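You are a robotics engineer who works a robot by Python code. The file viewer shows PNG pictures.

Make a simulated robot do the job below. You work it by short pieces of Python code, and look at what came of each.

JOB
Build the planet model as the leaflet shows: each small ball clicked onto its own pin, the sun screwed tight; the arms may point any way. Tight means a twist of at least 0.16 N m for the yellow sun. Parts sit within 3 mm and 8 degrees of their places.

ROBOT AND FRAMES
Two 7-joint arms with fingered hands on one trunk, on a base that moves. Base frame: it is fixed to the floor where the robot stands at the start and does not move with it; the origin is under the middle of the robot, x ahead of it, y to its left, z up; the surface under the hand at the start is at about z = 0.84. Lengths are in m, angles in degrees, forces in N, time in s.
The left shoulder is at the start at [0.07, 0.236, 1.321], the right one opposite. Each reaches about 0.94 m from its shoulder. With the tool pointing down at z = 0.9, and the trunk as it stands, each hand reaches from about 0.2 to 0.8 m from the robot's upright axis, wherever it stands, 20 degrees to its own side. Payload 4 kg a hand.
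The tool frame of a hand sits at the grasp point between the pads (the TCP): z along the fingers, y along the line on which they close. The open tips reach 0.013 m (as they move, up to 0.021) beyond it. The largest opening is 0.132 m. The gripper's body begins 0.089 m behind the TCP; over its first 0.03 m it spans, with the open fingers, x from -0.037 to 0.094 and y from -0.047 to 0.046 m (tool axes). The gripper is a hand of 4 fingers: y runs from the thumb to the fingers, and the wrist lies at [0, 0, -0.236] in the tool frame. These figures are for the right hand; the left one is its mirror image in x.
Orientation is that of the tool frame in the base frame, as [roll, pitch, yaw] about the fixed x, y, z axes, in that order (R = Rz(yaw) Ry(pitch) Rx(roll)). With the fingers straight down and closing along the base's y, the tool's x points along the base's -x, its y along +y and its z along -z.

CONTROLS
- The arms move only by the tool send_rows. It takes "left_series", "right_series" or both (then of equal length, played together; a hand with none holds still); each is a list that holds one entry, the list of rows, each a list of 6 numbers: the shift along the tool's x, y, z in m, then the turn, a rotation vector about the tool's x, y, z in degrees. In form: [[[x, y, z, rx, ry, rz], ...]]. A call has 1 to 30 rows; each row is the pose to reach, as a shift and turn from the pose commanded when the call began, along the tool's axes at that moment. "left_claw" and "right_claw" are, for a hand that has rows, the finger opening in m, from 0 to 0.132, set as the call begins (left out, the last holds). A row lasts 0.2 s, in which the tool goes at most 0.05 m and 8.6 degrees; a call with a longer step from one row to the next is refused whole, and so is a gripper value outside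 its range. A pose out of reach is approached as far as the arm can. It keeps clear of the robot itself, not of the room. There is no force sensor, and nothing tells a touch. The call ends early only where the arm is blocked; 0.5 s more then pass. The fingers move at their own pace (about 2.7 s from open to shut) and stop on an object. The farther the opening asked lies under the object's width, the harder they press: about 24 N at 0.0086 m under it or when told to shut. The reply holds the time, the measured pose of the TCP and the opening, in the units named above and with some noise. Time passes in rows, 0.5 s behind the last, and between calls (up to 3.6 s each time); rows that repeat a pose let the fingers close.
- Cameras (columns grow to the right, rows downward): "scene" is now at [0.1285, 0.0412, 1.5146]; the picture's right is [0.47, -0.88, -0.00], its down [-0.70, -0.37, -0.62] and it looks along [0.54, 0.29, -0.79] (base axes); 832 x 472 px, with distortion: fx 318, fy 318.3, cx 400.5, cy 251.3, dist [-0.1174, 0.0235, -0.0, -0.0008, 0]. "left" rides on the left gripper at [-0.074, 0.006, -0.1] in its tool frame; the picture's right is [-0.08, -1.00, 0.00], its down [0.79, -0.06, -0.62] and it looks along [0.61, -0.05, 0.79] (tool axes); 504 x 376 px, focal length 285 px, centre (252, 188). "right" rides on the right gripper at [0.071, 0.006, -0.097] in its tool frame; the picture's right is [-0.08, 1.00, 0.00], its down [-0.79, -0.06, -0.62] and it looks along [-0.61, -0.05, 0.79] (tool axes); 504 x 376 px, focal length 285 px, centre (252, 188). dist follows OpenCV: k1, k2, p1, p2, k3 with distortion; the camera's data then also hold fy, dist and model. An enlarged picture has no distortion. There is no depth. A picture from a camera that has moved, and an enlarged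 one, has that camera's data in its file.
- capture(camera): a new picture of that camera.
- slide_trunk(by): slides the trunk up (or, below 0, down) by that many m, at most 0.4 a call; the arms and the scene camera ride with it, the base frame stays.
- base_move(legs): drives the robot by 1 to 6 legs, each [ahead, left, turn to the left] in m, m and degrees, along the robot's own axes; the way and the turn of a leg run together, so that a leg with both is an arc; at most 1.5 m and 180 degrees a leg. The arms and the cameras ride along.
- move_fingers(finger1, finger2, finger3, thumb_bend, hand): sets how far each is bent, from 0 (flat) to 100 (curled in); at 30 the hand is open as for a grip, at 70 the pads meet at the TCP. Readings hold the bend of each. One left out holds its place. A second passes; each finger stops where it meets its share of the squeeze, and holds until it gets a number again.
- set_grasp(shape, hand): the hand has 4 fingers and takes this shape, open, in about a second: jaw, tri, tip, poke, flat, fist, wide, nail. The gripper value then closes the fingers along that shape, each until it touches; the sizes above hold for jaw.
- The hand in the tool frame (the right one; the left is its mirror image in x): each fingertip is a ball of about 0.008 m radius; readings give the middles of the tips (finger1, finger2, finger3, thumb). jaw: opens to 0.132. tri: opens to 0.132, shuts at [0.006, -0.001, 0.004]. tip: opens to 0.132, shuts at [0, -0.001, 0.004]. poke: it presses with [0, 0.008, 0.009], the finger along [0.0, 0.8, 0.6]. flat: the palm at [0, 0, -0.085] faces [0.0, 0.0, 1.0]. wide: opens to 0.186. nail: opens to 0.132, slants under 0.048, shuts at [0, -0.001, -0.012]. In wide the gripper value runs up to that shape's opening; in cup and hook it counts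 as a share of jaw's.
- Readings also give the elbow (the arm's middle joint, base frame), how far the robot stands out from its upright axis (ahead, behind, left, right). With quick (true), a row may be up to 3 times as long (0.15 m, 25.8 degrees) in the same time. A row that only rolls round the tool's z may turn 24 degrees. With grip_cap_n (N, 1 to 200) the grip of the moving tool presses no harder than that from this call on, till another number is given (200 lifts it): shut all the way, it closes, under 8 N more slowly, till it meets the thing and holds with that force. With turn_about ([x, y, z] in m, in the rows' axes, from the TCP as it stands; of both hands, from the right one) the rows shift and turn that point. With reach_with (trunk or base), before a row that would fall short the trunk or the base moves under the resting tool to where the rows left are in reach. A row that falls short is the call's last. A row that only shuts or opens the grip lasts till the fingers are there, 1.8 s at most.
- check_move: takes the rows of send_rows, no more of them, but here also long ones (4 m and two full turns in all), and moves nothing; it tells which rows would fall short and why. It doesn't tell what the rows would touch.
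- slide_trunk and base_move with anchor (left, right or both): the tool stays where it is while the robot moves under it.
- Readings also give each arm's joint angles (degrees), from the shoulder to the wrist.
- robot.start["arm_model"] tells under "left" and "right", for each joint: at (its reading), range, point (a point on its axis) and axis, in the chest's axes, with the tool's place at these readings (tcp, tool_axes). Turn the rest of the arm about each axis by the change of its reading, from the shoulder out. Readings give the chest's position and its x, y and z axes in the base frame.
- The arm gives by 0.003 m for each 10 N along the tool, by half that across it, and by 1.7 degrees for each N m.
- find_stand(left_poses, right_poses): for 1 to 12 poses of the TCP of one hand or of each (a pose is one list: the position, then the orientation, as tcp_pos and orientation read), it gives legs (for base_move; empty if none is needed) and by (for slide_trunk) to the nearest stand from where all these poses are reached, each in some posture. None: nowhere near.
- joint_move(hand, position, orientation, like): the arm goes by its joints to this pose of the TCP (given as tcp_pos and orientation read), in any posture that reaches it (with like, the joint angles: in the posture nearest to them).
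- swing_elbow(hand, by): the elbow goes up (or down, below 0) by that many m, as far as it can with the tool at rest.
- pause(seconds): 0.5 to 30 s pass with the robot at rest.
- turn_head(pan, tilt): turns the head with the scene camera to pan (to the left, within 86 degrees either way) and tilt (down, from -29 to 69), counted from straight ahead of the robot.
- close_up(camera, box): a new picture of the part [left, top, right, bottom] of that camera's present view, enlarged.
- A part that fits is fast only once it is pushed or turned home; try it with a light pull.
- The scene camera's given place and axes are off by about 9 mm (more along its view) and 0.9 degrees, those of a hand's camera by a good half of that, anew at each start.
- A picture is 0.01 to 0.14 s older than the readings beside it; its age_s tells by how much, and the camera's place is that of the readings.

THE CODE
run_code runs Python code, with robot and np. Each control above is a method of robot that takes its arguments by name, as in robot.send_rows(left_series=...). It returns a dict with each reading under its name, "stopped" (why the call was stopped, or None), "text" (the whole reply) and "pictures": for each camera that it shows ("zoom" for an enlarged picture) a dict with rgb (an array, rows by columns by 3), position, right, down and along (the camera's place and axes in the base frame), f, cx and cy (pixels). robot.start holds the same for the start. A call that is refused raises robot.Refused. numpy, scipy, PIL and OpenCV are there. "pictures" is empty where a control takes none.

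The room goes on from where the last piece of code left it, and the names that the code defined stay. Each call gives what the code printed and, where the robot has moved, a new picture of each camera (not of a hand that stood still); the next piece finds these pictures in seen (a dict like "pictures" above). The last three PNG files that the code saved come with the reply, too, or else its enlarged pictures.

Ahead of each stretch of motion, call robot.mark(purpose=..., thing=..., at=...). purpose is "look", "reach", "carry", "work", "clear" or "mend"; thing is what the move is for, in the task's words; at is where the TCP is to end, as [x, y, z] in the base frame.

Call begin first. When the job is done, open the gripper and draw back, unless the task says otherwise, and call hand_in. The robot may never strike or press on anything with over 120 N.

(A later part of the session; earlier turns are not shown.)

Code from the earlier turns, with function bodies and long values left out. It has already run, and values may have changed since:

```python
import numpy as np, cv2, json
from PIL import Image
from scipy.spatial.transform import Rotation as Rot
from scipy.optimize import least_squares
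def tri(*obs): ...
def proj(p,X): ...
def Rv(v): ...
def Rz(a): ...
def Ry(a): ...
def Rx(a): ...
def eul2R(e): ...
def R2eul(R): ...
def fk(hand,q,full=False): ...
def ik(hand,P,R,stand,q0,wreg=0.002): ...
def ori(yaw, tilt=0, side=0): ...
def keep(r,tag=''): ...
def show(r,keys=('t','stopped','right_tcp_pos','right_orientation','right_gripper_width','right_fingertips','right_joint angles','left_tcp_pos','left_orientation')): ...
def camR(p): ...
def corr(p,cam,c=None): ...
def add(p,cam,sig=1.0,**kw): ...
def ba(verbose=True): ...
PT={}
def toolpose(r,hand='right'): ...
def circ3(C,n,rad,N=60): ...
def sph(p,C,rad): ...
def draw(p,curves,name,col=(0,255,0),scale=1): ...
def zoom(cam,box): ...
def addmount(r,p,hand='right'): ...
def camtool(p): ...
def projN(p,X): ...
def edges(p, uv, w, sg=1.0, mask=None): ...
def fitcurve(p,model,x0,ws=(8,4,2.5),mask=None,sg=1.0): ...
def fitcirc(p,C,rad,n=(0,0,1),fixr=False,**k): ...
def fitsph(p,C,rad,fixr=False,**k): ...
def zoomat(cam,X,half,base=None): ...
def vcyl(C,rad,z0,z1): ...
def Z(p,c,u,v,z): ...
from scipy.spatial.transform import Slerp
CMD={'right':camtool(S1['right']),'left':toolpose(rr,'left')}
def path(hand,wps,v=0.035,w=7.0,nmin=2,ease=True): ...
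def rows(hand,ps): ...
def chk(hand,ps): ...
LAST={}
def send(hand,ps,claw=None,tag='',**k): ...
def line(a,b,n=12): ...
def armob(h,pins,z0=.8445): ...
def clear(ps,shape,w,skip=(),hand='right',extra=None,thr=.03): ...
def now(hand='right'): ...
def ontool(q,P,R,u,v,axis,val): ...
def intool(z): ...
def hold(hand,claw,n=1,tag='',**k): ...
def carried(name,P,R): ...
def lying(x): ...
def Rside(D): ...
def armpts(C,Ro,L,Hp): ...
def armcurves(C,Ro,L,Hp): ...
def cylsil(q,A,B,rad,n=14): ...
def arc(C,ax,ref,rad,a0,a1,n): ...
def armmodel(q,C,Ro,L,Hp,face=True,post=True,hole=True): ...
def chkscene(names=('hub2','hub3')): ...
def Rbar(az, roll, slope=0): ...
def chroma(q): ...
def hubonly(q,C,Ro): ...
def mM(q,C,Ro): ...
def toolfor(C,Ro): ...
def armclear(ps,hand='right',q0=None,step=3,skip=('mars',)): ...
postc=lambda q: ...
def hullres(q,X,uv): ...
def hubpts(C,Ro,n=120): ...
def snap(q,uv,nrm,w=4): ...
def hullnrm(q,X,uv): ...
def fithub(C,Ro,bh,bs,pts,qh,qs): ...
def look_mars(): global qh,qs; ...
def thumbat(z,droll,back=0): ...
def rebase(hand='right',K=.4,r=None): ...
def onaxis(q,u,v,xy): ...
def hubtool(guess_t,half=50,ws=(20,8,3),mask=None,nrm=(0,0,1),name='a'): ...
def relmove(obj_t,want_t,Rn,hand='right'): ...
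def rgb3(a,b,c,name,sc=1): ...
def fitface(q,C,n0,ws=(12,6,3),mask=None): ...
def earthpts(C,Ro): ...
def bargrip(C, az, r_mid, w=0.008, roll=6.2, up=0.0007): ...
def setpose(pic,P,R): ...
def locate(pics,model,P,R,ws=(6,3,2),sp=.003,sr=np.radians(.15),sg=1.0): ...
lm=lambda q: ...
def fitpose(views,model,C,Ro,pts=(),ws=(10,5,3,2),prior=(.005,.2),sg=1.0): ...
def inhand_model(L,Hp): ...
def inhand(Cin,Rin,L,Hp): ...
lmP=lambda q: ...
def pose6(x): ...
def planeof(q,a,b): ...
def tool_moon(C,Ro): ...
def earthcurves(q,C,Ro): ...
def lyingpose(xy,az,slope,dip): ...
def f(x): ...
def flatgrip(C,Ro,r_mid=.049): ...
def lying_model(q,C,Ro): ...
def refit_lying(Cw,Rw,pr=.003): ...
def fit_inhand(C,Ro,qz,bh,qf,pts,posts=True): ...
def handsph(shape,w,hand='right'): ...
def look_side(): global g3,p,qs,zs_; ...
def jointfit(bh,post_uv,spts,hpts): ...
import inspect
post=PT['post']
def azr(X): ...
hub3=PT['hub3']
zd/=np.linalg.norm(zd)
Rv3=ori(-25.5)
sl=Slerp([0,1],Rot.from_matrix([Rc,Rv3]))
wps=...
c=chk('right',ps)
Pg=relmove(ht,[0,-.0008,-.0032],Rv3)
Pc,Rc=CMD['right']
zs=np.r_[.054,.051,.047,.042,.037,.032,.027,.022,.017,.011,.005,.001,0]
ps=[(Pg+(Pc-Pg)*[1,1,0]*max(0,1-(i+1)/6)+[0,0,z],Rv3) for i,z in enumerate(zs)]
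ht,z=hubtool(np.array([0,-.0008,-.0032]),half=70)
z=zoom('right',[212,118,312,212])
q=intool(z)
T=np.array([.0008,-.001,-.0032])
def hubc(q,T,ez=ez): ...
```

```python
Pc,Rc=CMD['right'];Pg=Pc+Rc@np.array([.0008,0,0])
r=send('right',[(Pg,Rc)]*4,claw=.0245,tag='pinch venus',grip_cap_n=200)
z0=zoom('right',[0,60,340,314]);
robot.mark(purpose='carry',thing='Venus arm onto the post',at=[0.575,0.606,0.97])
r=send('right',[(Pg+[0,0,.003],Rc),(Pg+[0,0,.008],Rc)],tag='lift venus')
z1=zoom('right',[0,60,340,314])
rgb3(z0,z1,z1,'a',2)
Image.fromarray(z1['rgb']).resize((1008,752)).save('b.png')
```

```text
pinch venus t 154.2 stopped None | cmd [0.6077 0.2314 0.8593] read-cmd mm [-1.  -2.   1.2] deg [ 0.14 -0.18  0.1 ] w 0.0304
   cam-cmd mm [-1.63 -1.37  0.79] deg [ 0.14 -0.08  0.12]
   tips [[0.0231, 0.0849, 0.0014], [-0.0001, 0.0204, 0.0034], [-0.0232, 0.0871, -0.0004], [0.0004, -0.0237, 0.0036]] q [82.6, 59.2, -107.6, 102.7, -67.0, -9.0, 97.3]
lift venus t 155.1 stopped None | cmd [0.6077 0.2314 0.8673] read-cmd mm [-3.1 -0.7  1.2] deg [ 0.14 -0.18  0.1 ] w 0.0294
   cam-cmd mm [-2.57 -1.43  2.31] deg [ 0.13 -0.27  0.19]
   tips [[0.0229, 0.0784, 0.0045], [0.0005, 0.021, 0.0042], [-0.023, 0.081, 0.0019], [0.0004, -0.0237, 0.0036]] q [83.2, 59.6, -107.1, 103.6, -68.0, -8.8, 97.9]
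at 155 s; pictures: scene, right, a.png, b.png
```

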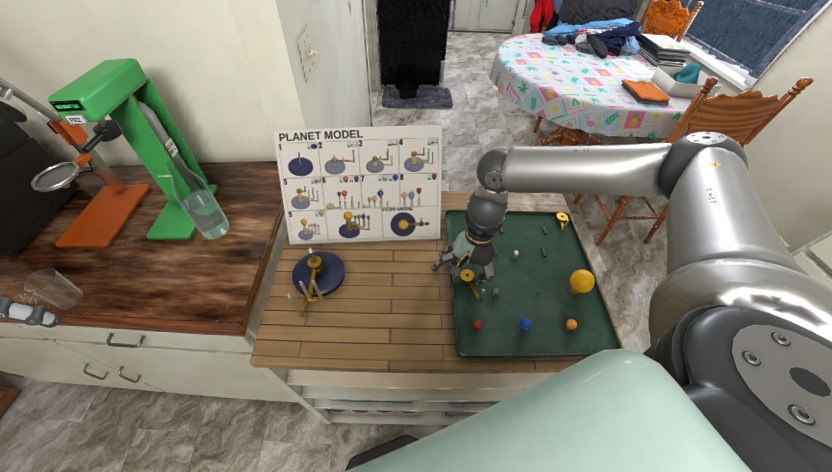

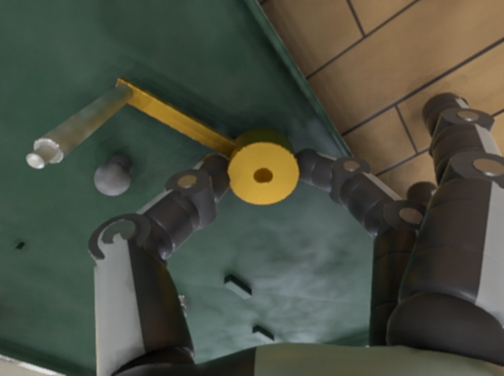

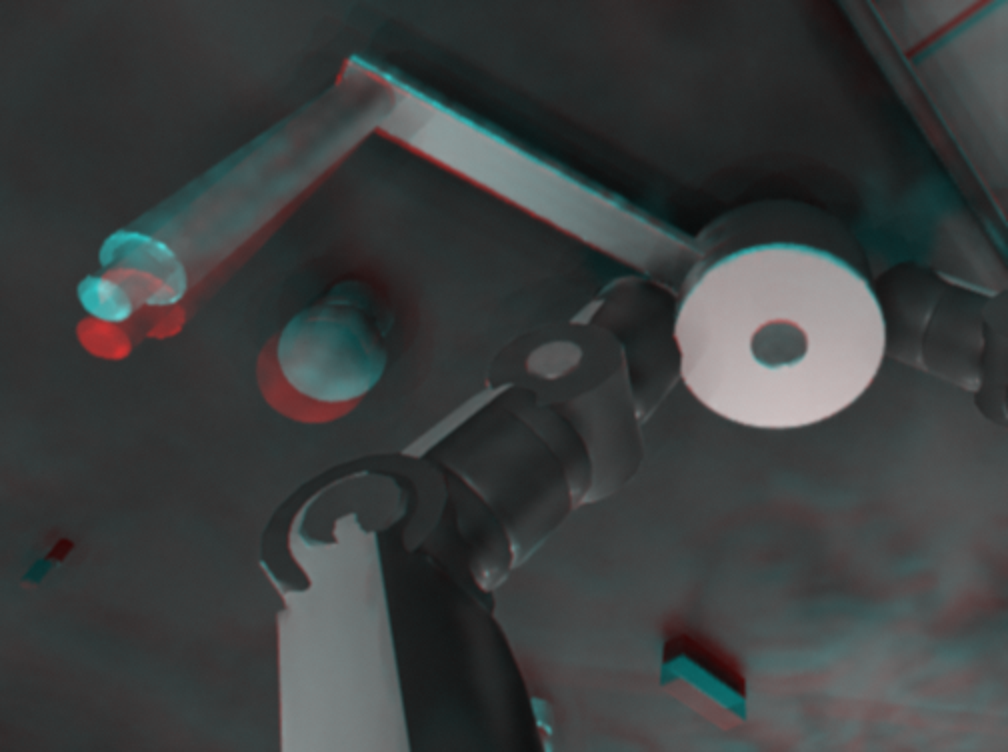

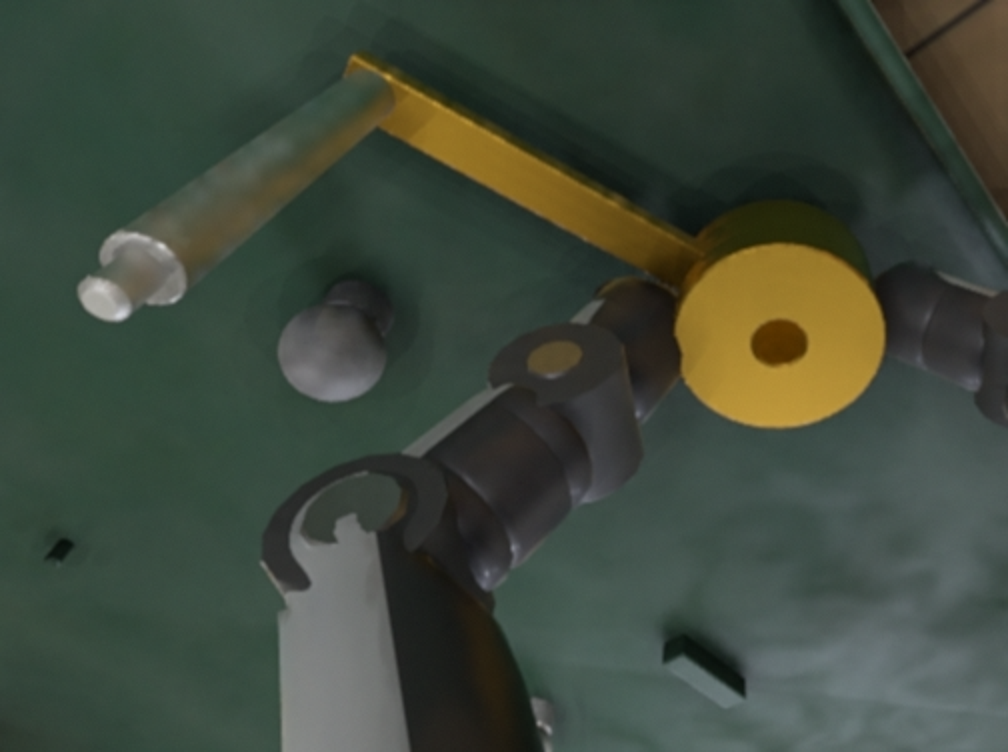

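```python
LV=np.linalg.norm((PT['pin3']-hub3)[:2]);HV=PT['pin3'][2]-.8547;print(LV,HV)
def vcurves(q,C,Ro,L,Hp):
    ex,ey,ez=Ro.T
    return [circ3(C+ez*.009,ez,.0166,60),circ3(C+ez*.009,ez,.0045,24),circ3(C+ex*L+ez*(Hp-.0055),ez,.0035,20),circ3(C+ex*L+ez*Hp,ez,.0016,12)]+cylsil(q,C+ex*L+ez*.006,C+ex*L+ez*(Hp-.009),.0035)+[line(C+ex*.022+ey*.004*s+ez*.0015,C+ex*(L-.008)+ey*.004*s+ez*.0015,12) for s in(-1,1)]
def inhand(L,Hp,C,Ro,obs,name='a'):
    """obs: list of (picture in tool frame, kind, u, v)"""
    def pts(x):
        R_=Rv(x[3:])@Ro;C_=C+x[:3];ex,ey,ez=R_.T
        return dict(hub=C_+ez*.009,top=C_+ex*L+ez*Hp,foot=C_+ex*L+ez*.0016,sh=C_+ex*L+ez*(Hp-.0055)),C_,R_
    def f(x):
        d=pts(x)[0];return np.r_[np.concatenate([np.array(proj(q,d[k]))-[u,v] for q,k,u,v in obs]),x[:3]*300]
    s=least_squares(f,np.zeros(6),x_scale=1e-3);print('res',np.round(s.fun,1));return pts(s.x)[1:]
z2=zoom('right',[0,60,340,314]);rgb3(z1,z2,z2,'a',2);print(z2['age_s'])
Cv0=np.array([0,-.001,.0058]);Rv0=Rv3.T@Rz(209.5)
Cv,Rvn=inhand(LV,HV,Cv0,Rv0,[(intool(z1),'hub',779/2,342/2),(intool(z1),'top',102/2,298/2),(intool(z1),'foot',370/2,98/2)])
print(Cv*1e3,'tilt (tool rotvec)',np.degrees(Rot.from_matrix(Rvn@Rv0.T).as_rotvec()))
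draw(intool(z1),vcurves(intool(z1),Cv,Rvn,LV,HV),'b',scale=2)
```

```text
0.06850002662967625 0.06180368800214342
0.035
res [-0.   0.   0.  -0.   0.   0.   0.2  0.1 -0.1]
[ 0.6449 -0.7831  5.4448] tilt (tool rotvec) [ 0.2968 -5.1209  1.4059]
at 155 s; pictures: a.png, b.png
```

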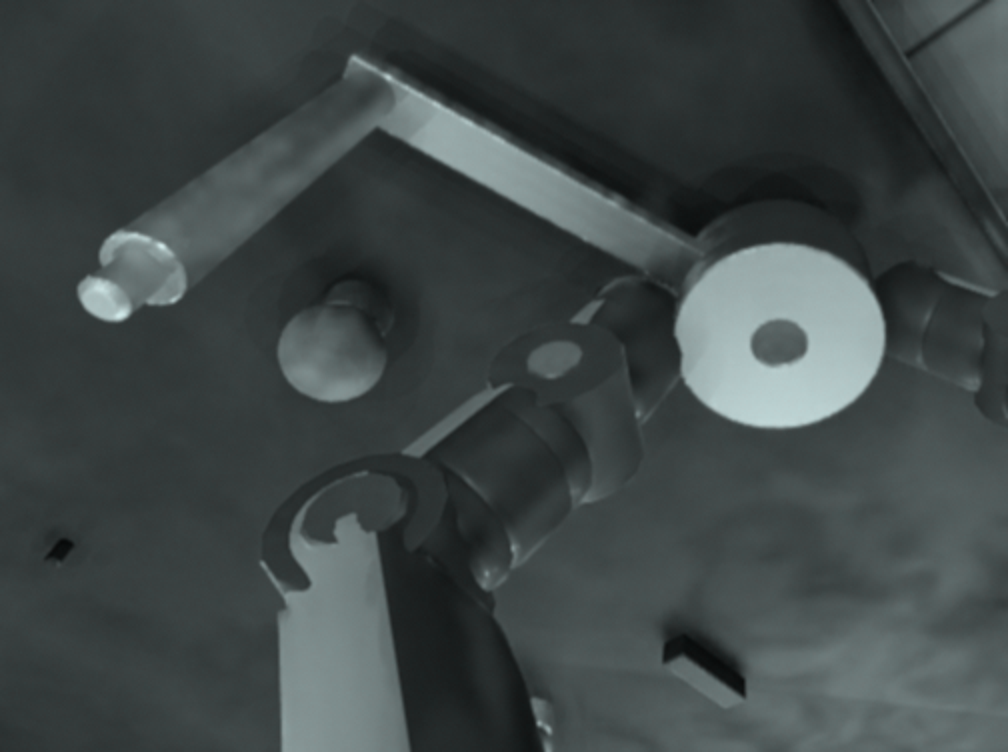

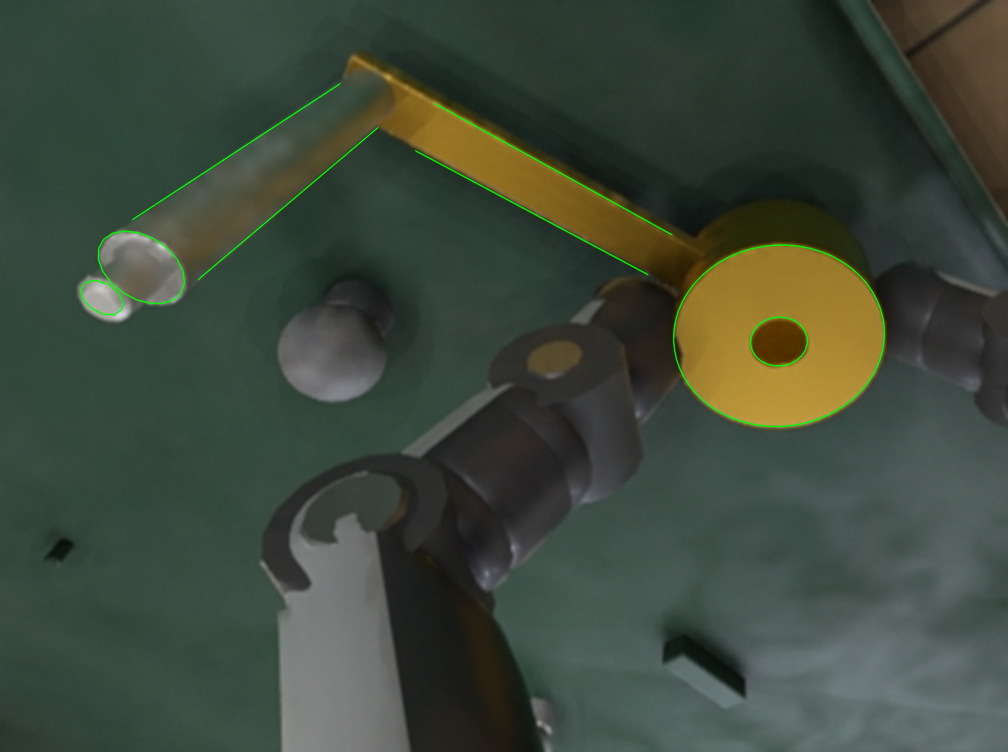

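```python
Pc,Rc=CMD['right']
r=send('right',[(Pc+[0,0,.003],Rc),(Pc+[0,0.001,.009],Rc),(Pc+[0,0.002,.013],Rc)],tag='lift venus 2')
z2=zoom('right',[0,60,340,314]);rgb3(z1,z2,z2,'a',2)
```

```text
lift venus 2 t 156.2 stopped None | cmd [0.6077 0.2334 0.8803] read-cmd mm [-2.  -1.1  1.8] deg [ 0.14 -0.18  0.1 ] w 0.0297
   cam-cmd mm [-2.85 -1.41  1.19] deg [ 0.05 -0.11  0.15]
   tips [[0.0227, 0.0772, 0.0041], [0.0005, 0.021, 0.0042], [-0.0226, 0.0767, 0.0046], [0.0004, -0.0237, 0.0036]] q [84.5, 60.0, -106.3, 104.6, -69.9, -8.1, 98.7]
at 156 s; pictures: scene, right, a.png
```

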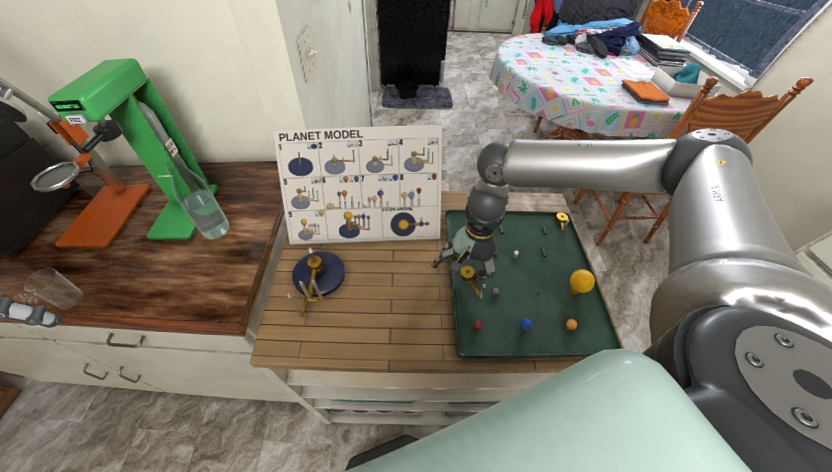

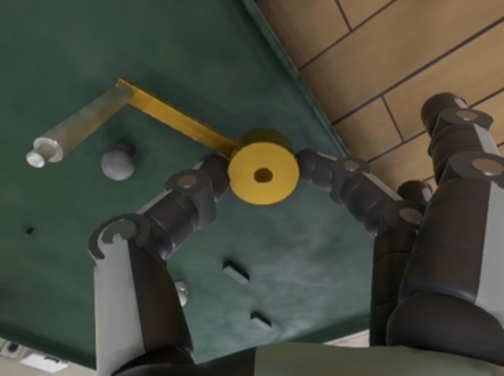

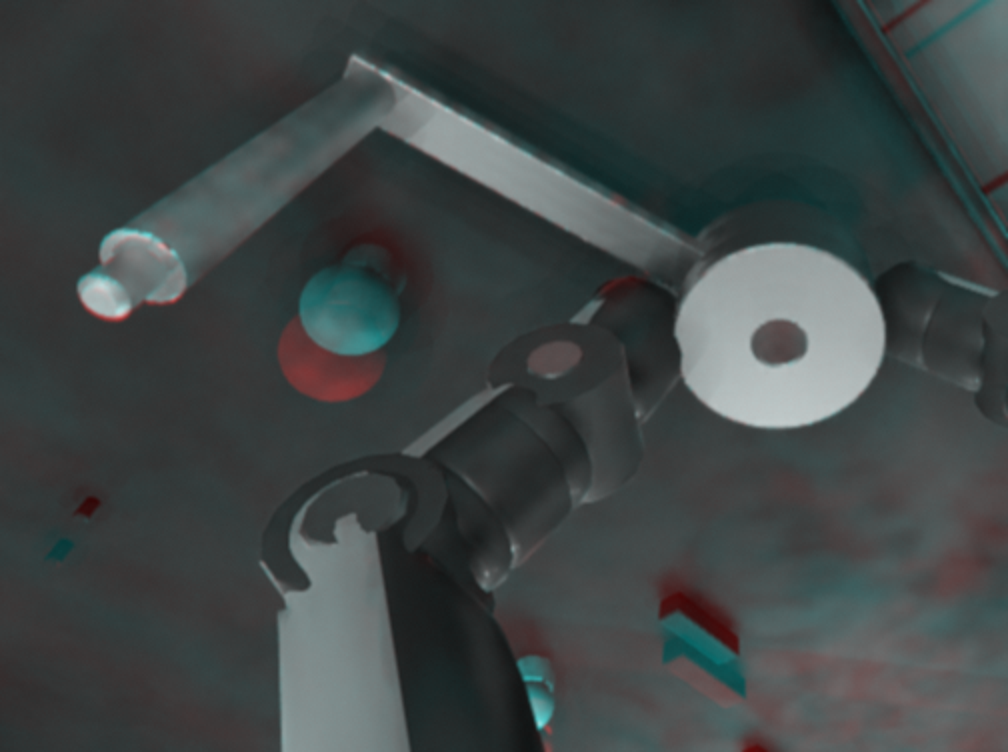

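```python
Cv,Rvn=inhand(LV,HV,Cv0,Rv0,[(intool(z2),'hub',779/2,342/2),(intool(z2),'top',102/2,295.5/2),(intool(z2),'foot',370/2,98/2)])
Cin,Rin=Cv,Rvn@np.eye(3)
Rin=Rv(np.radians([0,-.5,0]))@Rin   # a little further sag expected
Ph,Rh=toolfor(np.r_[post[:2],.9874],Rz(300))
Pc,Rc=CMD['right'];sl=Slerp([0,1],Rot.from_matrix([Rc,Rh]))
wps=[(np.array([.598,.29,.905]),sl(.15).as_matrix()),(np.array([.58,.45,.972]),sl(.65).as_matrix()),(Ph+[0,-.04,.003],sl(.95).as_matrix()),(Ph,Rh)]
ps=path('right',wps,v=.03,w=6)
X,r_=armpts(Cin,Rin,LV,HV);ex=np.c_[X,np.full(len(X),r_)]
clear(ps,'tip',.03,skip=('venus',),extra=ex,thr=.04);c=chk('right',ps);armclear(ps,skip=('venus',))
Pf,Rf=toolfor(np.r_[post[:2],.9053],Rz(300));clear([(Pf,Rf)],'tip',.045,skip=('venus',),thr=.04)
```

```text
res [-0.   0.   0.   0.   0.   0.   0.2  0.1 -0.1]
clearances {'rim': (0.0142, 0.0, (0.0, 0.023, 0.005)), 'earth': (0.0181, 13.5, (0.023, 0.103, -0.011)), 'post': (0.0307, 18.0, (-0.012, 0.006, 0.01))}
20 rows: every row is in reach
right fingertips at the last pose, as now bent (base frame): [[0.494, 0.616, 0.994], [0.554, 0.614, 0.991], [0.512, 0.658, 0.99], [0.595, 0.596, 0.992]]
[  85.   58. -106.  103.  -71.   -7.   98.] elb [ 0.52 -0.01  1.29] j5 [0.617 0.237 1.197] j6 [0.607 0.239 1.119] rim 0.129
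[  87.   51. -106.  102.  -74.   -4.   92.] elb [0.54 0.03 1.3 ] j5 [0.609 0.291 1.22 ] j6 [0.602 0.292 1.141] rim 0.15
[  91.   42. -105.   99.  -77.    0.   81.] elb [0.55 0.09 1.32] j5 [0.6   0.356 1.247] j6 [0.597 0.354 1.169] leaflet 0.175
[  94.   32. -105.   92.  -79.    5.   68.] elb [0.55 0.15 1.33] j5 [0.59  0.418 1.272] j6 [0.594 0.415 1.193] earth 0.178
[  96.   21. -107.   82.  -80.   11.   51.] elb [0.54 0.21 1.35] j5 [0.58  0.487 1.291] j6 [0.591 0.482 1.213] earth 0.154
[  99.    6. -111.   64.  -80.   19.   32.] elb [0.51 0.3  1.36] j5 [0.565 0.566 1.304] j6 [0.587 0.559 1.229] earth 0.148
[  99.  -11. -124.   43.  -77.   34.   17.] elb [0.45 0.37 1.36] j5 [0.545 0.633 1.295] j6 [0.586 0.622 1.229] post 0.144
[  98.  -14. -127.   39.  -77.   37.   15.] elb [0.44 0.39 1.35] j5 [0.542 0.642 1.292] j6 [0.586 0.629 1.228] post 0.144
clearances {'mars': (0.0231, 0.0, (0.0, -0.032, 0.004)), 'earth': (0.0093, 0.0, (0.0, -0.032, 0.004)), 'post': (0.0183, 0.0, (0.0, 0.03, 0.005))}
at 156 s; pictures: scene
```

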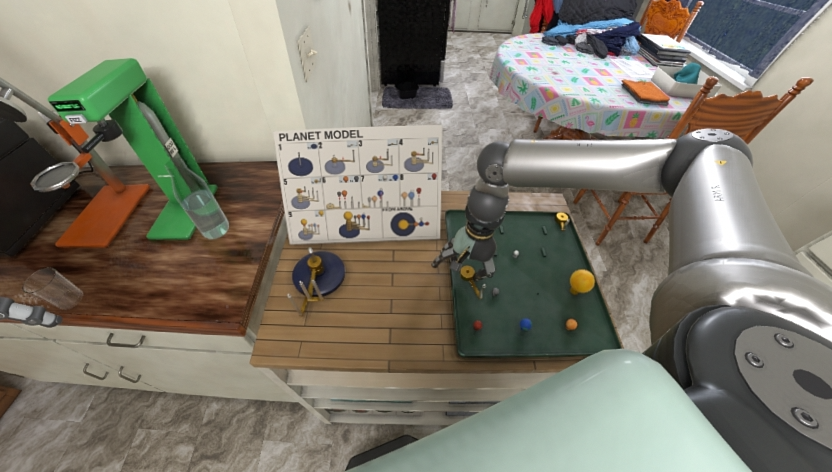

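```python
wps=[(np.array([.598,.29,.91]),sl(.15).as_matrix()),(np.array([.582,.45,.985]),sl(.6).as_matrix()),(Ph+[0,-.04,.008],sl(.92).as_matrix()),(Ph,Rh)]
ps=path('right',wps,v=.03,w=6)
clear(ps,'tip',.03,skip=('venus',),extra=ex,thr=.04)
r=send('right',ps,tag='hover venus')
z3=zoom('right',[0,60,340,314]);rgb3(z2,z3,z3,'a',2)
Pc,Rc=CMD['right'];C,Ro=Pc+Rc@Cin,Rc@Rin
z4=zoom('right',[190,50,350,210]);q4=setpose(z4,Pc,Rc);draw(q4,vcurves(q4,C,Ro,LV,HV)[:2]+postc(q4)+[circ3(np.r_[post[:2],.8963],(0,0,1),.0169)],'b',scale=2)
zs_=zoomat('scene',post+[0.01,-.02,0.03],55);qs=corr(zs_,'scene');draw(qs,vcurves(qs,C,Ro,LV,HV)+postc(qs),'c',scale=1.5)
```

```text
clearances {'rim': (0.0147, 0.0, (0.0, 0.023, 0.005)), 'earth': (0.0264, 13.0, (0.023, 0.103, -0.011)), 'post': (0.0314, 18.5, (-0.012, 0.006, 0.01))}
hover venus t 161.3 stopped None | cmd [0.5746 0.6077 0.9927] read-cmd mm [-1.3 -2.1  3.6] deg [ 0.15 -0.46 -0.  ] w 0.0297
   cam-cmd mm [-2.45 -3.37  2.88] deg [ 0.03 -0.49  0.03]
   tips [[0.0227, 0.0772, 0.0041], [0.0005, 0.021, 0.0042], [-0.0226, 0.0767, 0.0046], [0.0004, -0.0237, 0.0036]] q [101.8, -10.4, -128.0, 48.2, -71.7, 37.1, 22.1]
at 161 s; pictures: scene, right, a.png, b.png, c.png
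```

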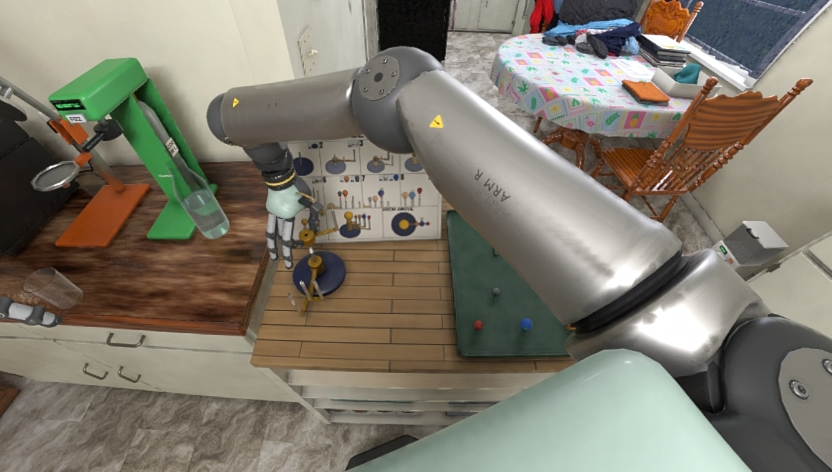

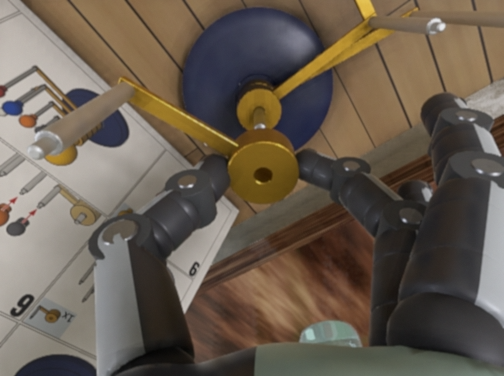

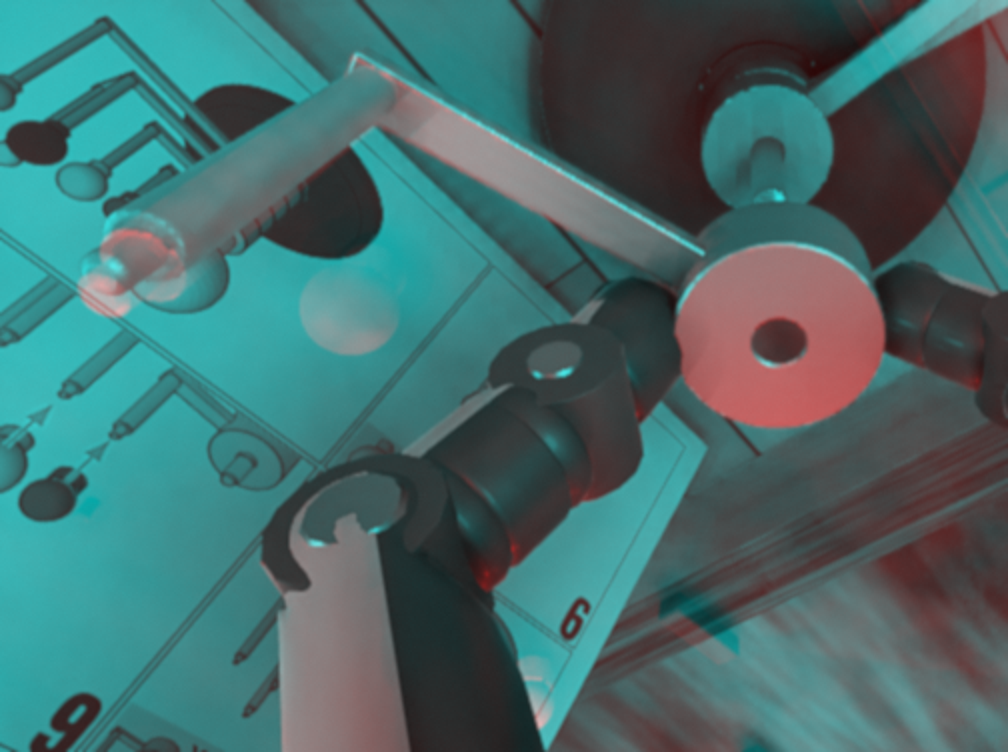

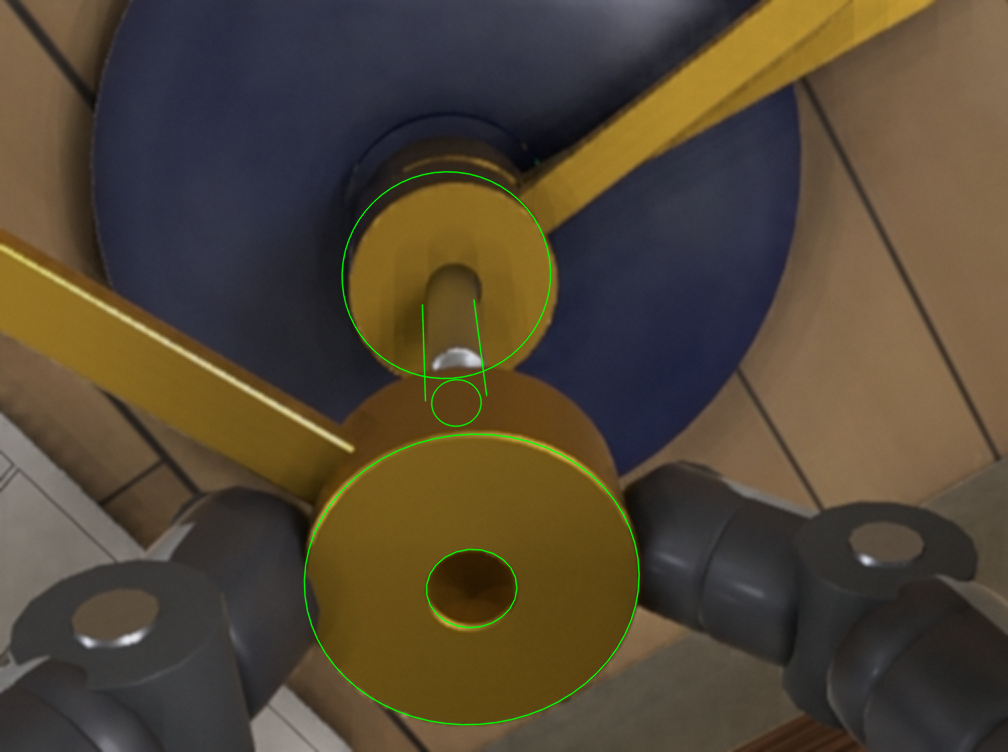

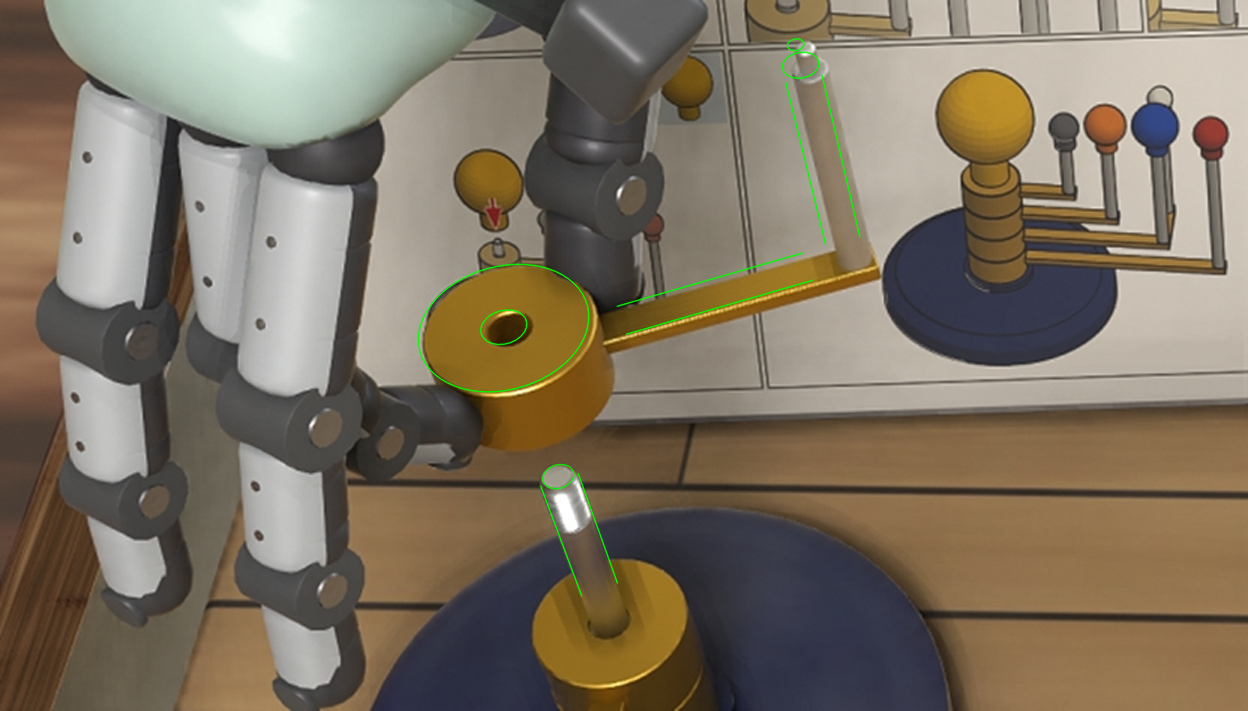

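```python
def multifit(items,x0,prior,ws=(7,4,2.5),sg=1.0):
    """items: list of (picfn(x)->pic, curvesfn(x,pic)->list of curves, mask)"""
    x=np.array(x0,float)
    for w in ws:
        dat=[]
        for pf,cf,mask in items:
            q=pf(x);dat.append([edges(q,projN(q,np.array(c)),w,sg,mask)[:3] for c in cf(x,q)])
        def f(x):
            o=[]
            for (pf,cf,mask),d in zip(items,dat):
                q=pf(x)
                for c,(E,n,ok) in zip(cf(x,q),d): o.append((((projN(q,np.array(c))-E)*n).sum(1))[ok])
            return np.r_[np.concatenate(o),prior(x)]
        s=least_squares(f,x,x_scale=1e-3,loss='cauchy',f_scale=max(w/5,.6));x=s.x
    r_=f(x);J=s.jac;sd=np.sqrt(np.diag(np.linalg.inv(J.T@J)))
    print('n',len(r_),'in1px',int((abs(r_)<1).sum()),'med',np.median(abs(r_)).round(2),'sd',np.round(sd*1e3,2));return x
def shiftpic(q,d):
    q=dict(q);q['position']=np.array(q['position'])+d;return q
def armfit(L,Hp,boxA=[0,60,340,314],boxB=[190,50,350,210],below=.8963,init=None,postz=(.9,.93),usescene=True):
    global Cin,Rin,FIT
    Pc,Rc=CMD['right']
    Rs=[];Ps=[]
    for i in range(3):
        P_,R_=camtool(robot.capture(camera='right')['pictures']['right']);Rs.append(R_);Ps.append(P_)
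    P_,R_=toolpose(LAST['r'],'right');Rs.append(R_);Rm=Rot.from_matrix(Rs).mean().as_matrix()
    za=zoom('right',boxA);zb=zoom('right',boxB);zs=zoomat('scene',(post+Pc)/2+[0.01,-.02,0.01],55);qs=corr(zs,'scene')
    C0,R0_=(Cin,Rin) if init is None else init
    def obj(x):
        P=Pc+x[:3];return P,P+Rm@(C0+x[3:6]),Rm@Rv(x[6:9])@R0_
    def pin(q,C,Ro):
        ex,ey,ez=Ro.T;return cylsil(q,C+ex*L+ez*.006,C+ex*L+ez*(Hp-.008),.0035,24)
    def hubcv(q,C,Ro):
        ez=Ro[:,2];return [circ3(C+ez*.009,ez,.0166,70),circ3(C+ez*.009,ez,.0045,20)]
    def sh(C,Ro): return [circ3(C+Ro[:,0]*L+Ro[:,2]*(Hp-.0055),Ro[:,2],.0035,24)]
    pp=lambda z:np.r_[post[:2],z]
    items=[(lambda x:setpose(za,obj(x)[0],Rm),lambda x,q:pin(q,*obj(x)[1:])+sh(*obj(x)[1:]),None),
           (lambda x:setpose(zb,obj(x)[0],Rm),lambda x,q:hubcv(q,*obj(x)[1:])+[circ3(pp(below),(0,0,1),.0167,50)]+cylsil(q,pp(postz[0]),pp(postz[1]),.004,14),None)]
    if usescene: items+=[(lambda x:shiftpic(qs,x[9:12]),lambda x,q:hubcv(q,*obj(x)[1:])+pin(q,*obj(x)[1:])+cylsil(q,pp(below+.006),pp(.946),.004,20)+[circ3(pp(below),(0,0,1),.0167,50)],None)]
    x0=np.zeros(12);x0[:3]=(np.mean(Ps,0)-Pc)*.6
    x=multifit(items,x0,lambda x:np.r_[x[:3]*200,x[3:6]*300,x[6:9]*10,x[9:12]*1500])
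    P,C,Ro=obj(x);Cin,Rin=Rm.T@(C-P),Rm.T@Ro;FIT=dict(P=P,R=Rm,C=C,Ro=Ro)
    print('tool-cmd',np.round(x[:3]*1e3,2),'scene shift',np.round(x[9:]*1e3,2),'Cin',np.round(Cin*1e3,2))
    print('hub centre - post',np.round((C-post)*1e3,2),'bottom - post',np.round((C-Ro[:,2]*.009-post)*1e3,2),'lean deg',np.round(np.degrees(Ro[:2,2]),2),'dir',np.degrees(np.arctan2(Ro[1,0],Ro[0,0])).round(1))
    for (pf,cf,m),nm in zip(items,'abc'):
        q=pf(x);draw(q,cf(x,q),nm,scale=2 if nm!='c' else 1.5)
init=inhand(LV,HV,Cv0,Rv0,[(intool(z3),'hub',779/2,341/2),(intool(z3),'top',104/2,275/2),(intool(z3),'foot',372/2,97/2)])
armfit(LV,HV,init=init)
```

```text
res [-0.   0.   0.   0.   0.   0.   0.1  0.  -0.1]
n 425 in1px 344 med 0.41 sd [0.15 0.16 0.39 0.07 0.08 0.13 4.15 2.99 2.5  0.74 0.47 1.09]
tool-cmd [-0.55 -1.69 -1.11] scene shift [ 3.81  2.2  -5.88] Cin [ 0.82 -0.72  5.27]
hub centre - post [-0.64 -1.81 38.05] bottom - post [-0.45 -1.76 29.05] lean deg [-1.2  -0.29] dir -60.6
at 161 s; pictures: a.png, b.png, c.png
```

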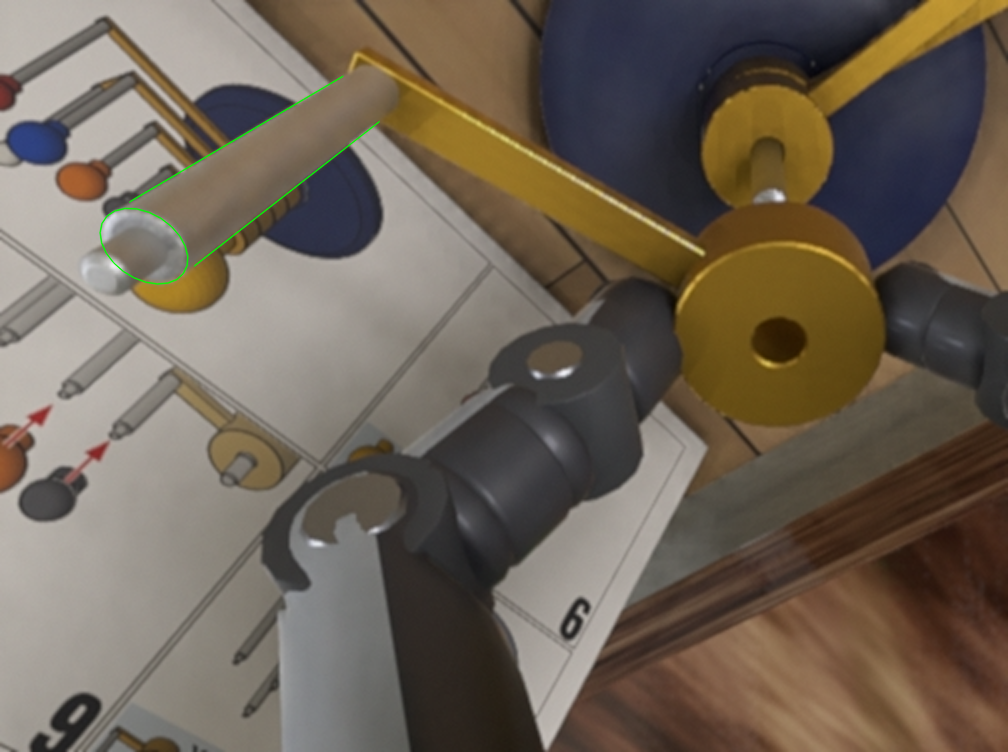

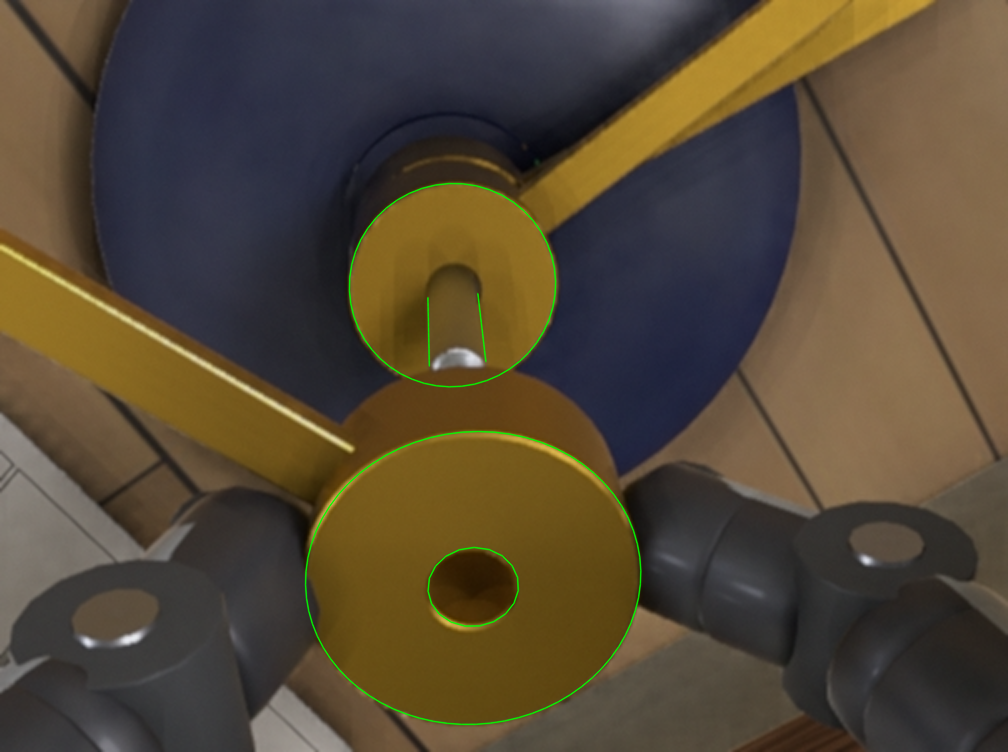

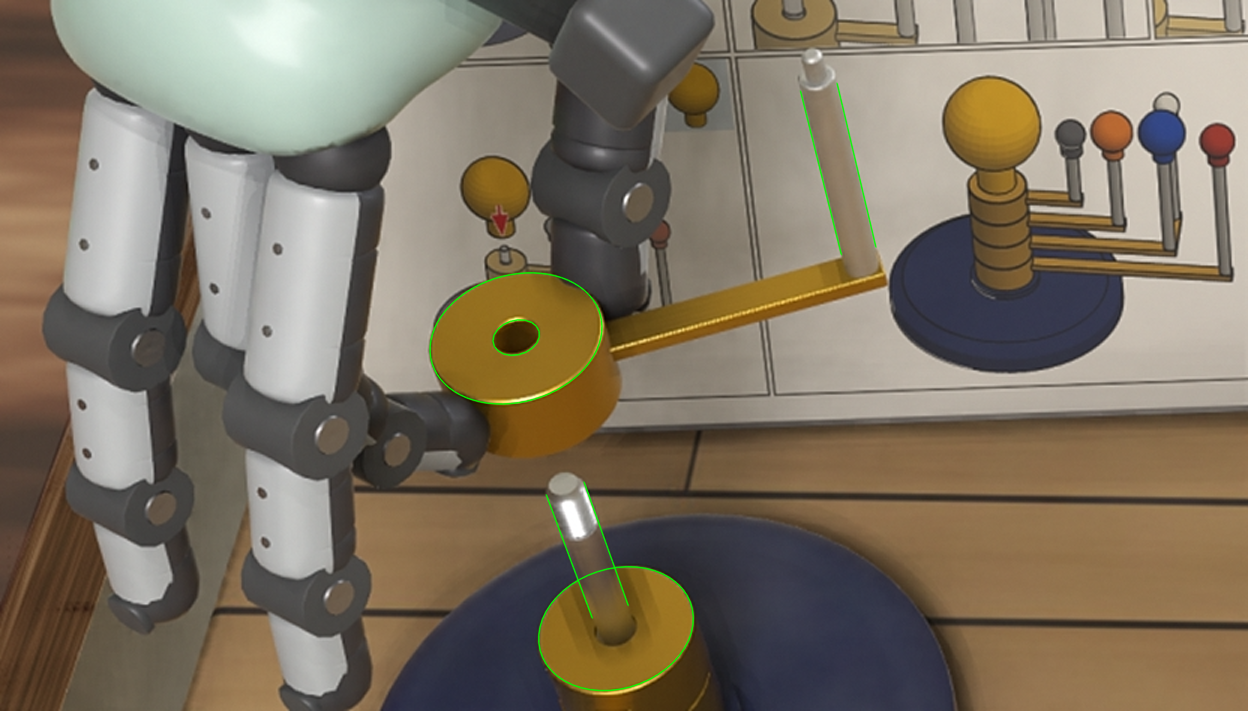

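```python
def multifit(items,x0,prior,ws=(7,4,2.5),sg=1.0,wt=.5):
    x=np.array(x0,float)
    for w in ws:
        dat=[]
        for pf,cf,mask in items:
            q=pf(x);dat.append([edges(q,projN(q,np.array(c)),w,sg,mask)[:3] for c in cf(x,q)])
        def res(x):
            o=[]
            for (pf,cf,mask),d in zip(items,dat):
                q=pf(x)
                for c,(E,n,ok) in zip(cf(x,q),d): o.append((((projN(q,np.array(c))-E)*n).sum(1))[ok])
            return np.concatenate(o)
        c_=max(w/5,.7)
        def f(x):
            r_=res(x);return np.r_[wt*np.sign(r_)*c_*np.sqrt(np.log1p((r_/c_)**2)),prior(x)]
        s=least_squares(f,x,x_scale=1e-3);x=s.x
    r_=res(x);J=s.jac;sd=np.sqrt(np.diag(np.linalg.inv(J.T@J)))
    print('n',len(r_),'in1px',int((abs(r_)<1).sum()),'med',np.median(abs(r_)).round(2),'sd',np.round(sd*1e3,2));return x
def meanpose(n=4):
    Rs=[];Ps=[]
    for i in range(n):
        P_,R_=camtool(robot.capture(camera='right')['pictures']['right']);Rs.append(R_);Ps.append(P_)
    P_,R_=toolpose(LAST['r'],'right');Rs.append(R_);Ps.append(P_)
    return np.mean(Ps,0),Rot.from_matrix(Rs).mean().as_matrix(),np.std(Ps,0)
def armfit(L,Hp,boxA=[0,60,340,314],boxB=[190,50,350,210],below=.8963,init=None,postz=(.9,.93),usescene=True,ptop=True):
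    global Cin,Rin,FIT
    Pc,Rc=CMD['right'];Pm,Rm,sd=meanpose();print('meas-cmd',np.round((Pm-Pc)*1e3,2),np.round(sd*1e3,2))
    za=zoom('right',boxA);zb=zoom('right',boxB);zs=zoomat('scene',(post+Pc)/2+[0.01,-.02,0.01],55);qs=corr(zs,'scene')
    C0,R0_=(Cin,Rin) if init is None else init
    def obj(x):
        P=Pm+x[:3];return P,P+Rm@(C0+x[3:6]),Rm@Rv(x[6:9])@R0_
    def pin(q,C,Ro):
        ex,ey,ez=Ro.T;return cylsil(q,C+ex*L+ez*.006,C+ex*L+ez*(Hp-.008),.0035,24)
    def hubcv(q,C,Ro,dr):
        ez=Ro[:,2];return [circ3(C+ez*.009,ez,.0166+dr,70),circ3(C+ez*.009,ez,.0045,20)]
    def sh(C,Ro): return [circ3(C+Ro[:,0]*L+Ro[:,2]*(Hp-.0055),Ro[:,2],.0035,24)]
    pp=lambda z:np.r_[post[:2],z]
    items=[(lambda x:setpose(za,obj(x)[0],Rm),lambda x,q:pin(q,*obj(x)[1:])+sh(*obj(x)[1:]),None),
           (lambda x:setpose(zb,obj(x)[0],Rm),lambda x,q:hubcv(q,*obj(x)[1:],x[12])+[circ3(pp(below),(0,0,1),.0167+x[13],50)]+cylsil(q,pp(postz[0]),pp(postz[1]),.004,14),None)]
    if usescene: items+=[(lambda x:shiftpic(qs,x[9:12]),lambda x,q:hubcv(q,*obj(x)[1:],x[14])+pin(q,*obj(x)[1:])+cylsil(q,pp(below+.006),pp(.946 if ptop else postz[1]),.004,20)+[circ3(pp(below),(0,0,1),.0166+x[14],50)]+([circ3(pp(.9484),(0,0,1),.0033,16)] if ptop else []),None)]
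    x=multifit(items,np.zeros(15),lambda x:np.r_[x[:2]/.0015,x[2]/.001,x[3:6]/.001,x[6:9]/.03,x[9:12]/.0005,x[12]/.0001,x[13:]/.0003])
    P,C,Ro=obj(x);Cin,Rin=Rm.T@(C-P),Rm.T@Ro;FIT=dict(P=P,R=Rm,C=C,Ro=Ro)
    print('tool-meas',np.round(x[:3]*1e3,2),'scene shift',np.round(x[9:12]*1e3,2),'dr',np.round(x[12:]*1e3,2),'Cin',np.round(Cin*1e3,2))
    print('hub centre - post',np.round((C-post)*1e3,2),'bottom - post',np.round((C-Ro[:,2]*.009-post)*1e3,2),'lean deg',np.round(np.degrees(Ro[:2,2]),2),'dir',np.degrees(np.arctan2(Ro[1,0],Ro[0,0])).round(1))
    for (pf,cf,m),nm in zip(items,'abc'):
        q=pf(x);draw(q,cf(x,q),nm,scale=2 if nm!='c' else 1.5)
armfit(LV,HV)
import os;os.remove('a.png')
```

```text
meas-cmd [-2.22 -3.12  3.01] [0.46 0.49 0.28]
n 437 in1px 353 med 0.43 sd [0.16 0.17 0.41 0.12 0.11 0.2  7.8  5.21 4.05 0.29 0.19 0.39 0.07 0.13 0.1 ]
tool-meas [ 1.16  0.6  -1.31] scene shift [ 0.35 -0.08  0.12] dr [0.08 0.3  0.33] Cin [ 0.71 -0.63  5.51]
hub centre - post [-1.2  -2.54 40.63] bottom - post [-1.13 -2.51 31.63] lean deg [-0.46 -0.2 ] dir -60.8
at 161 s; pictures: b.png, c.png
```

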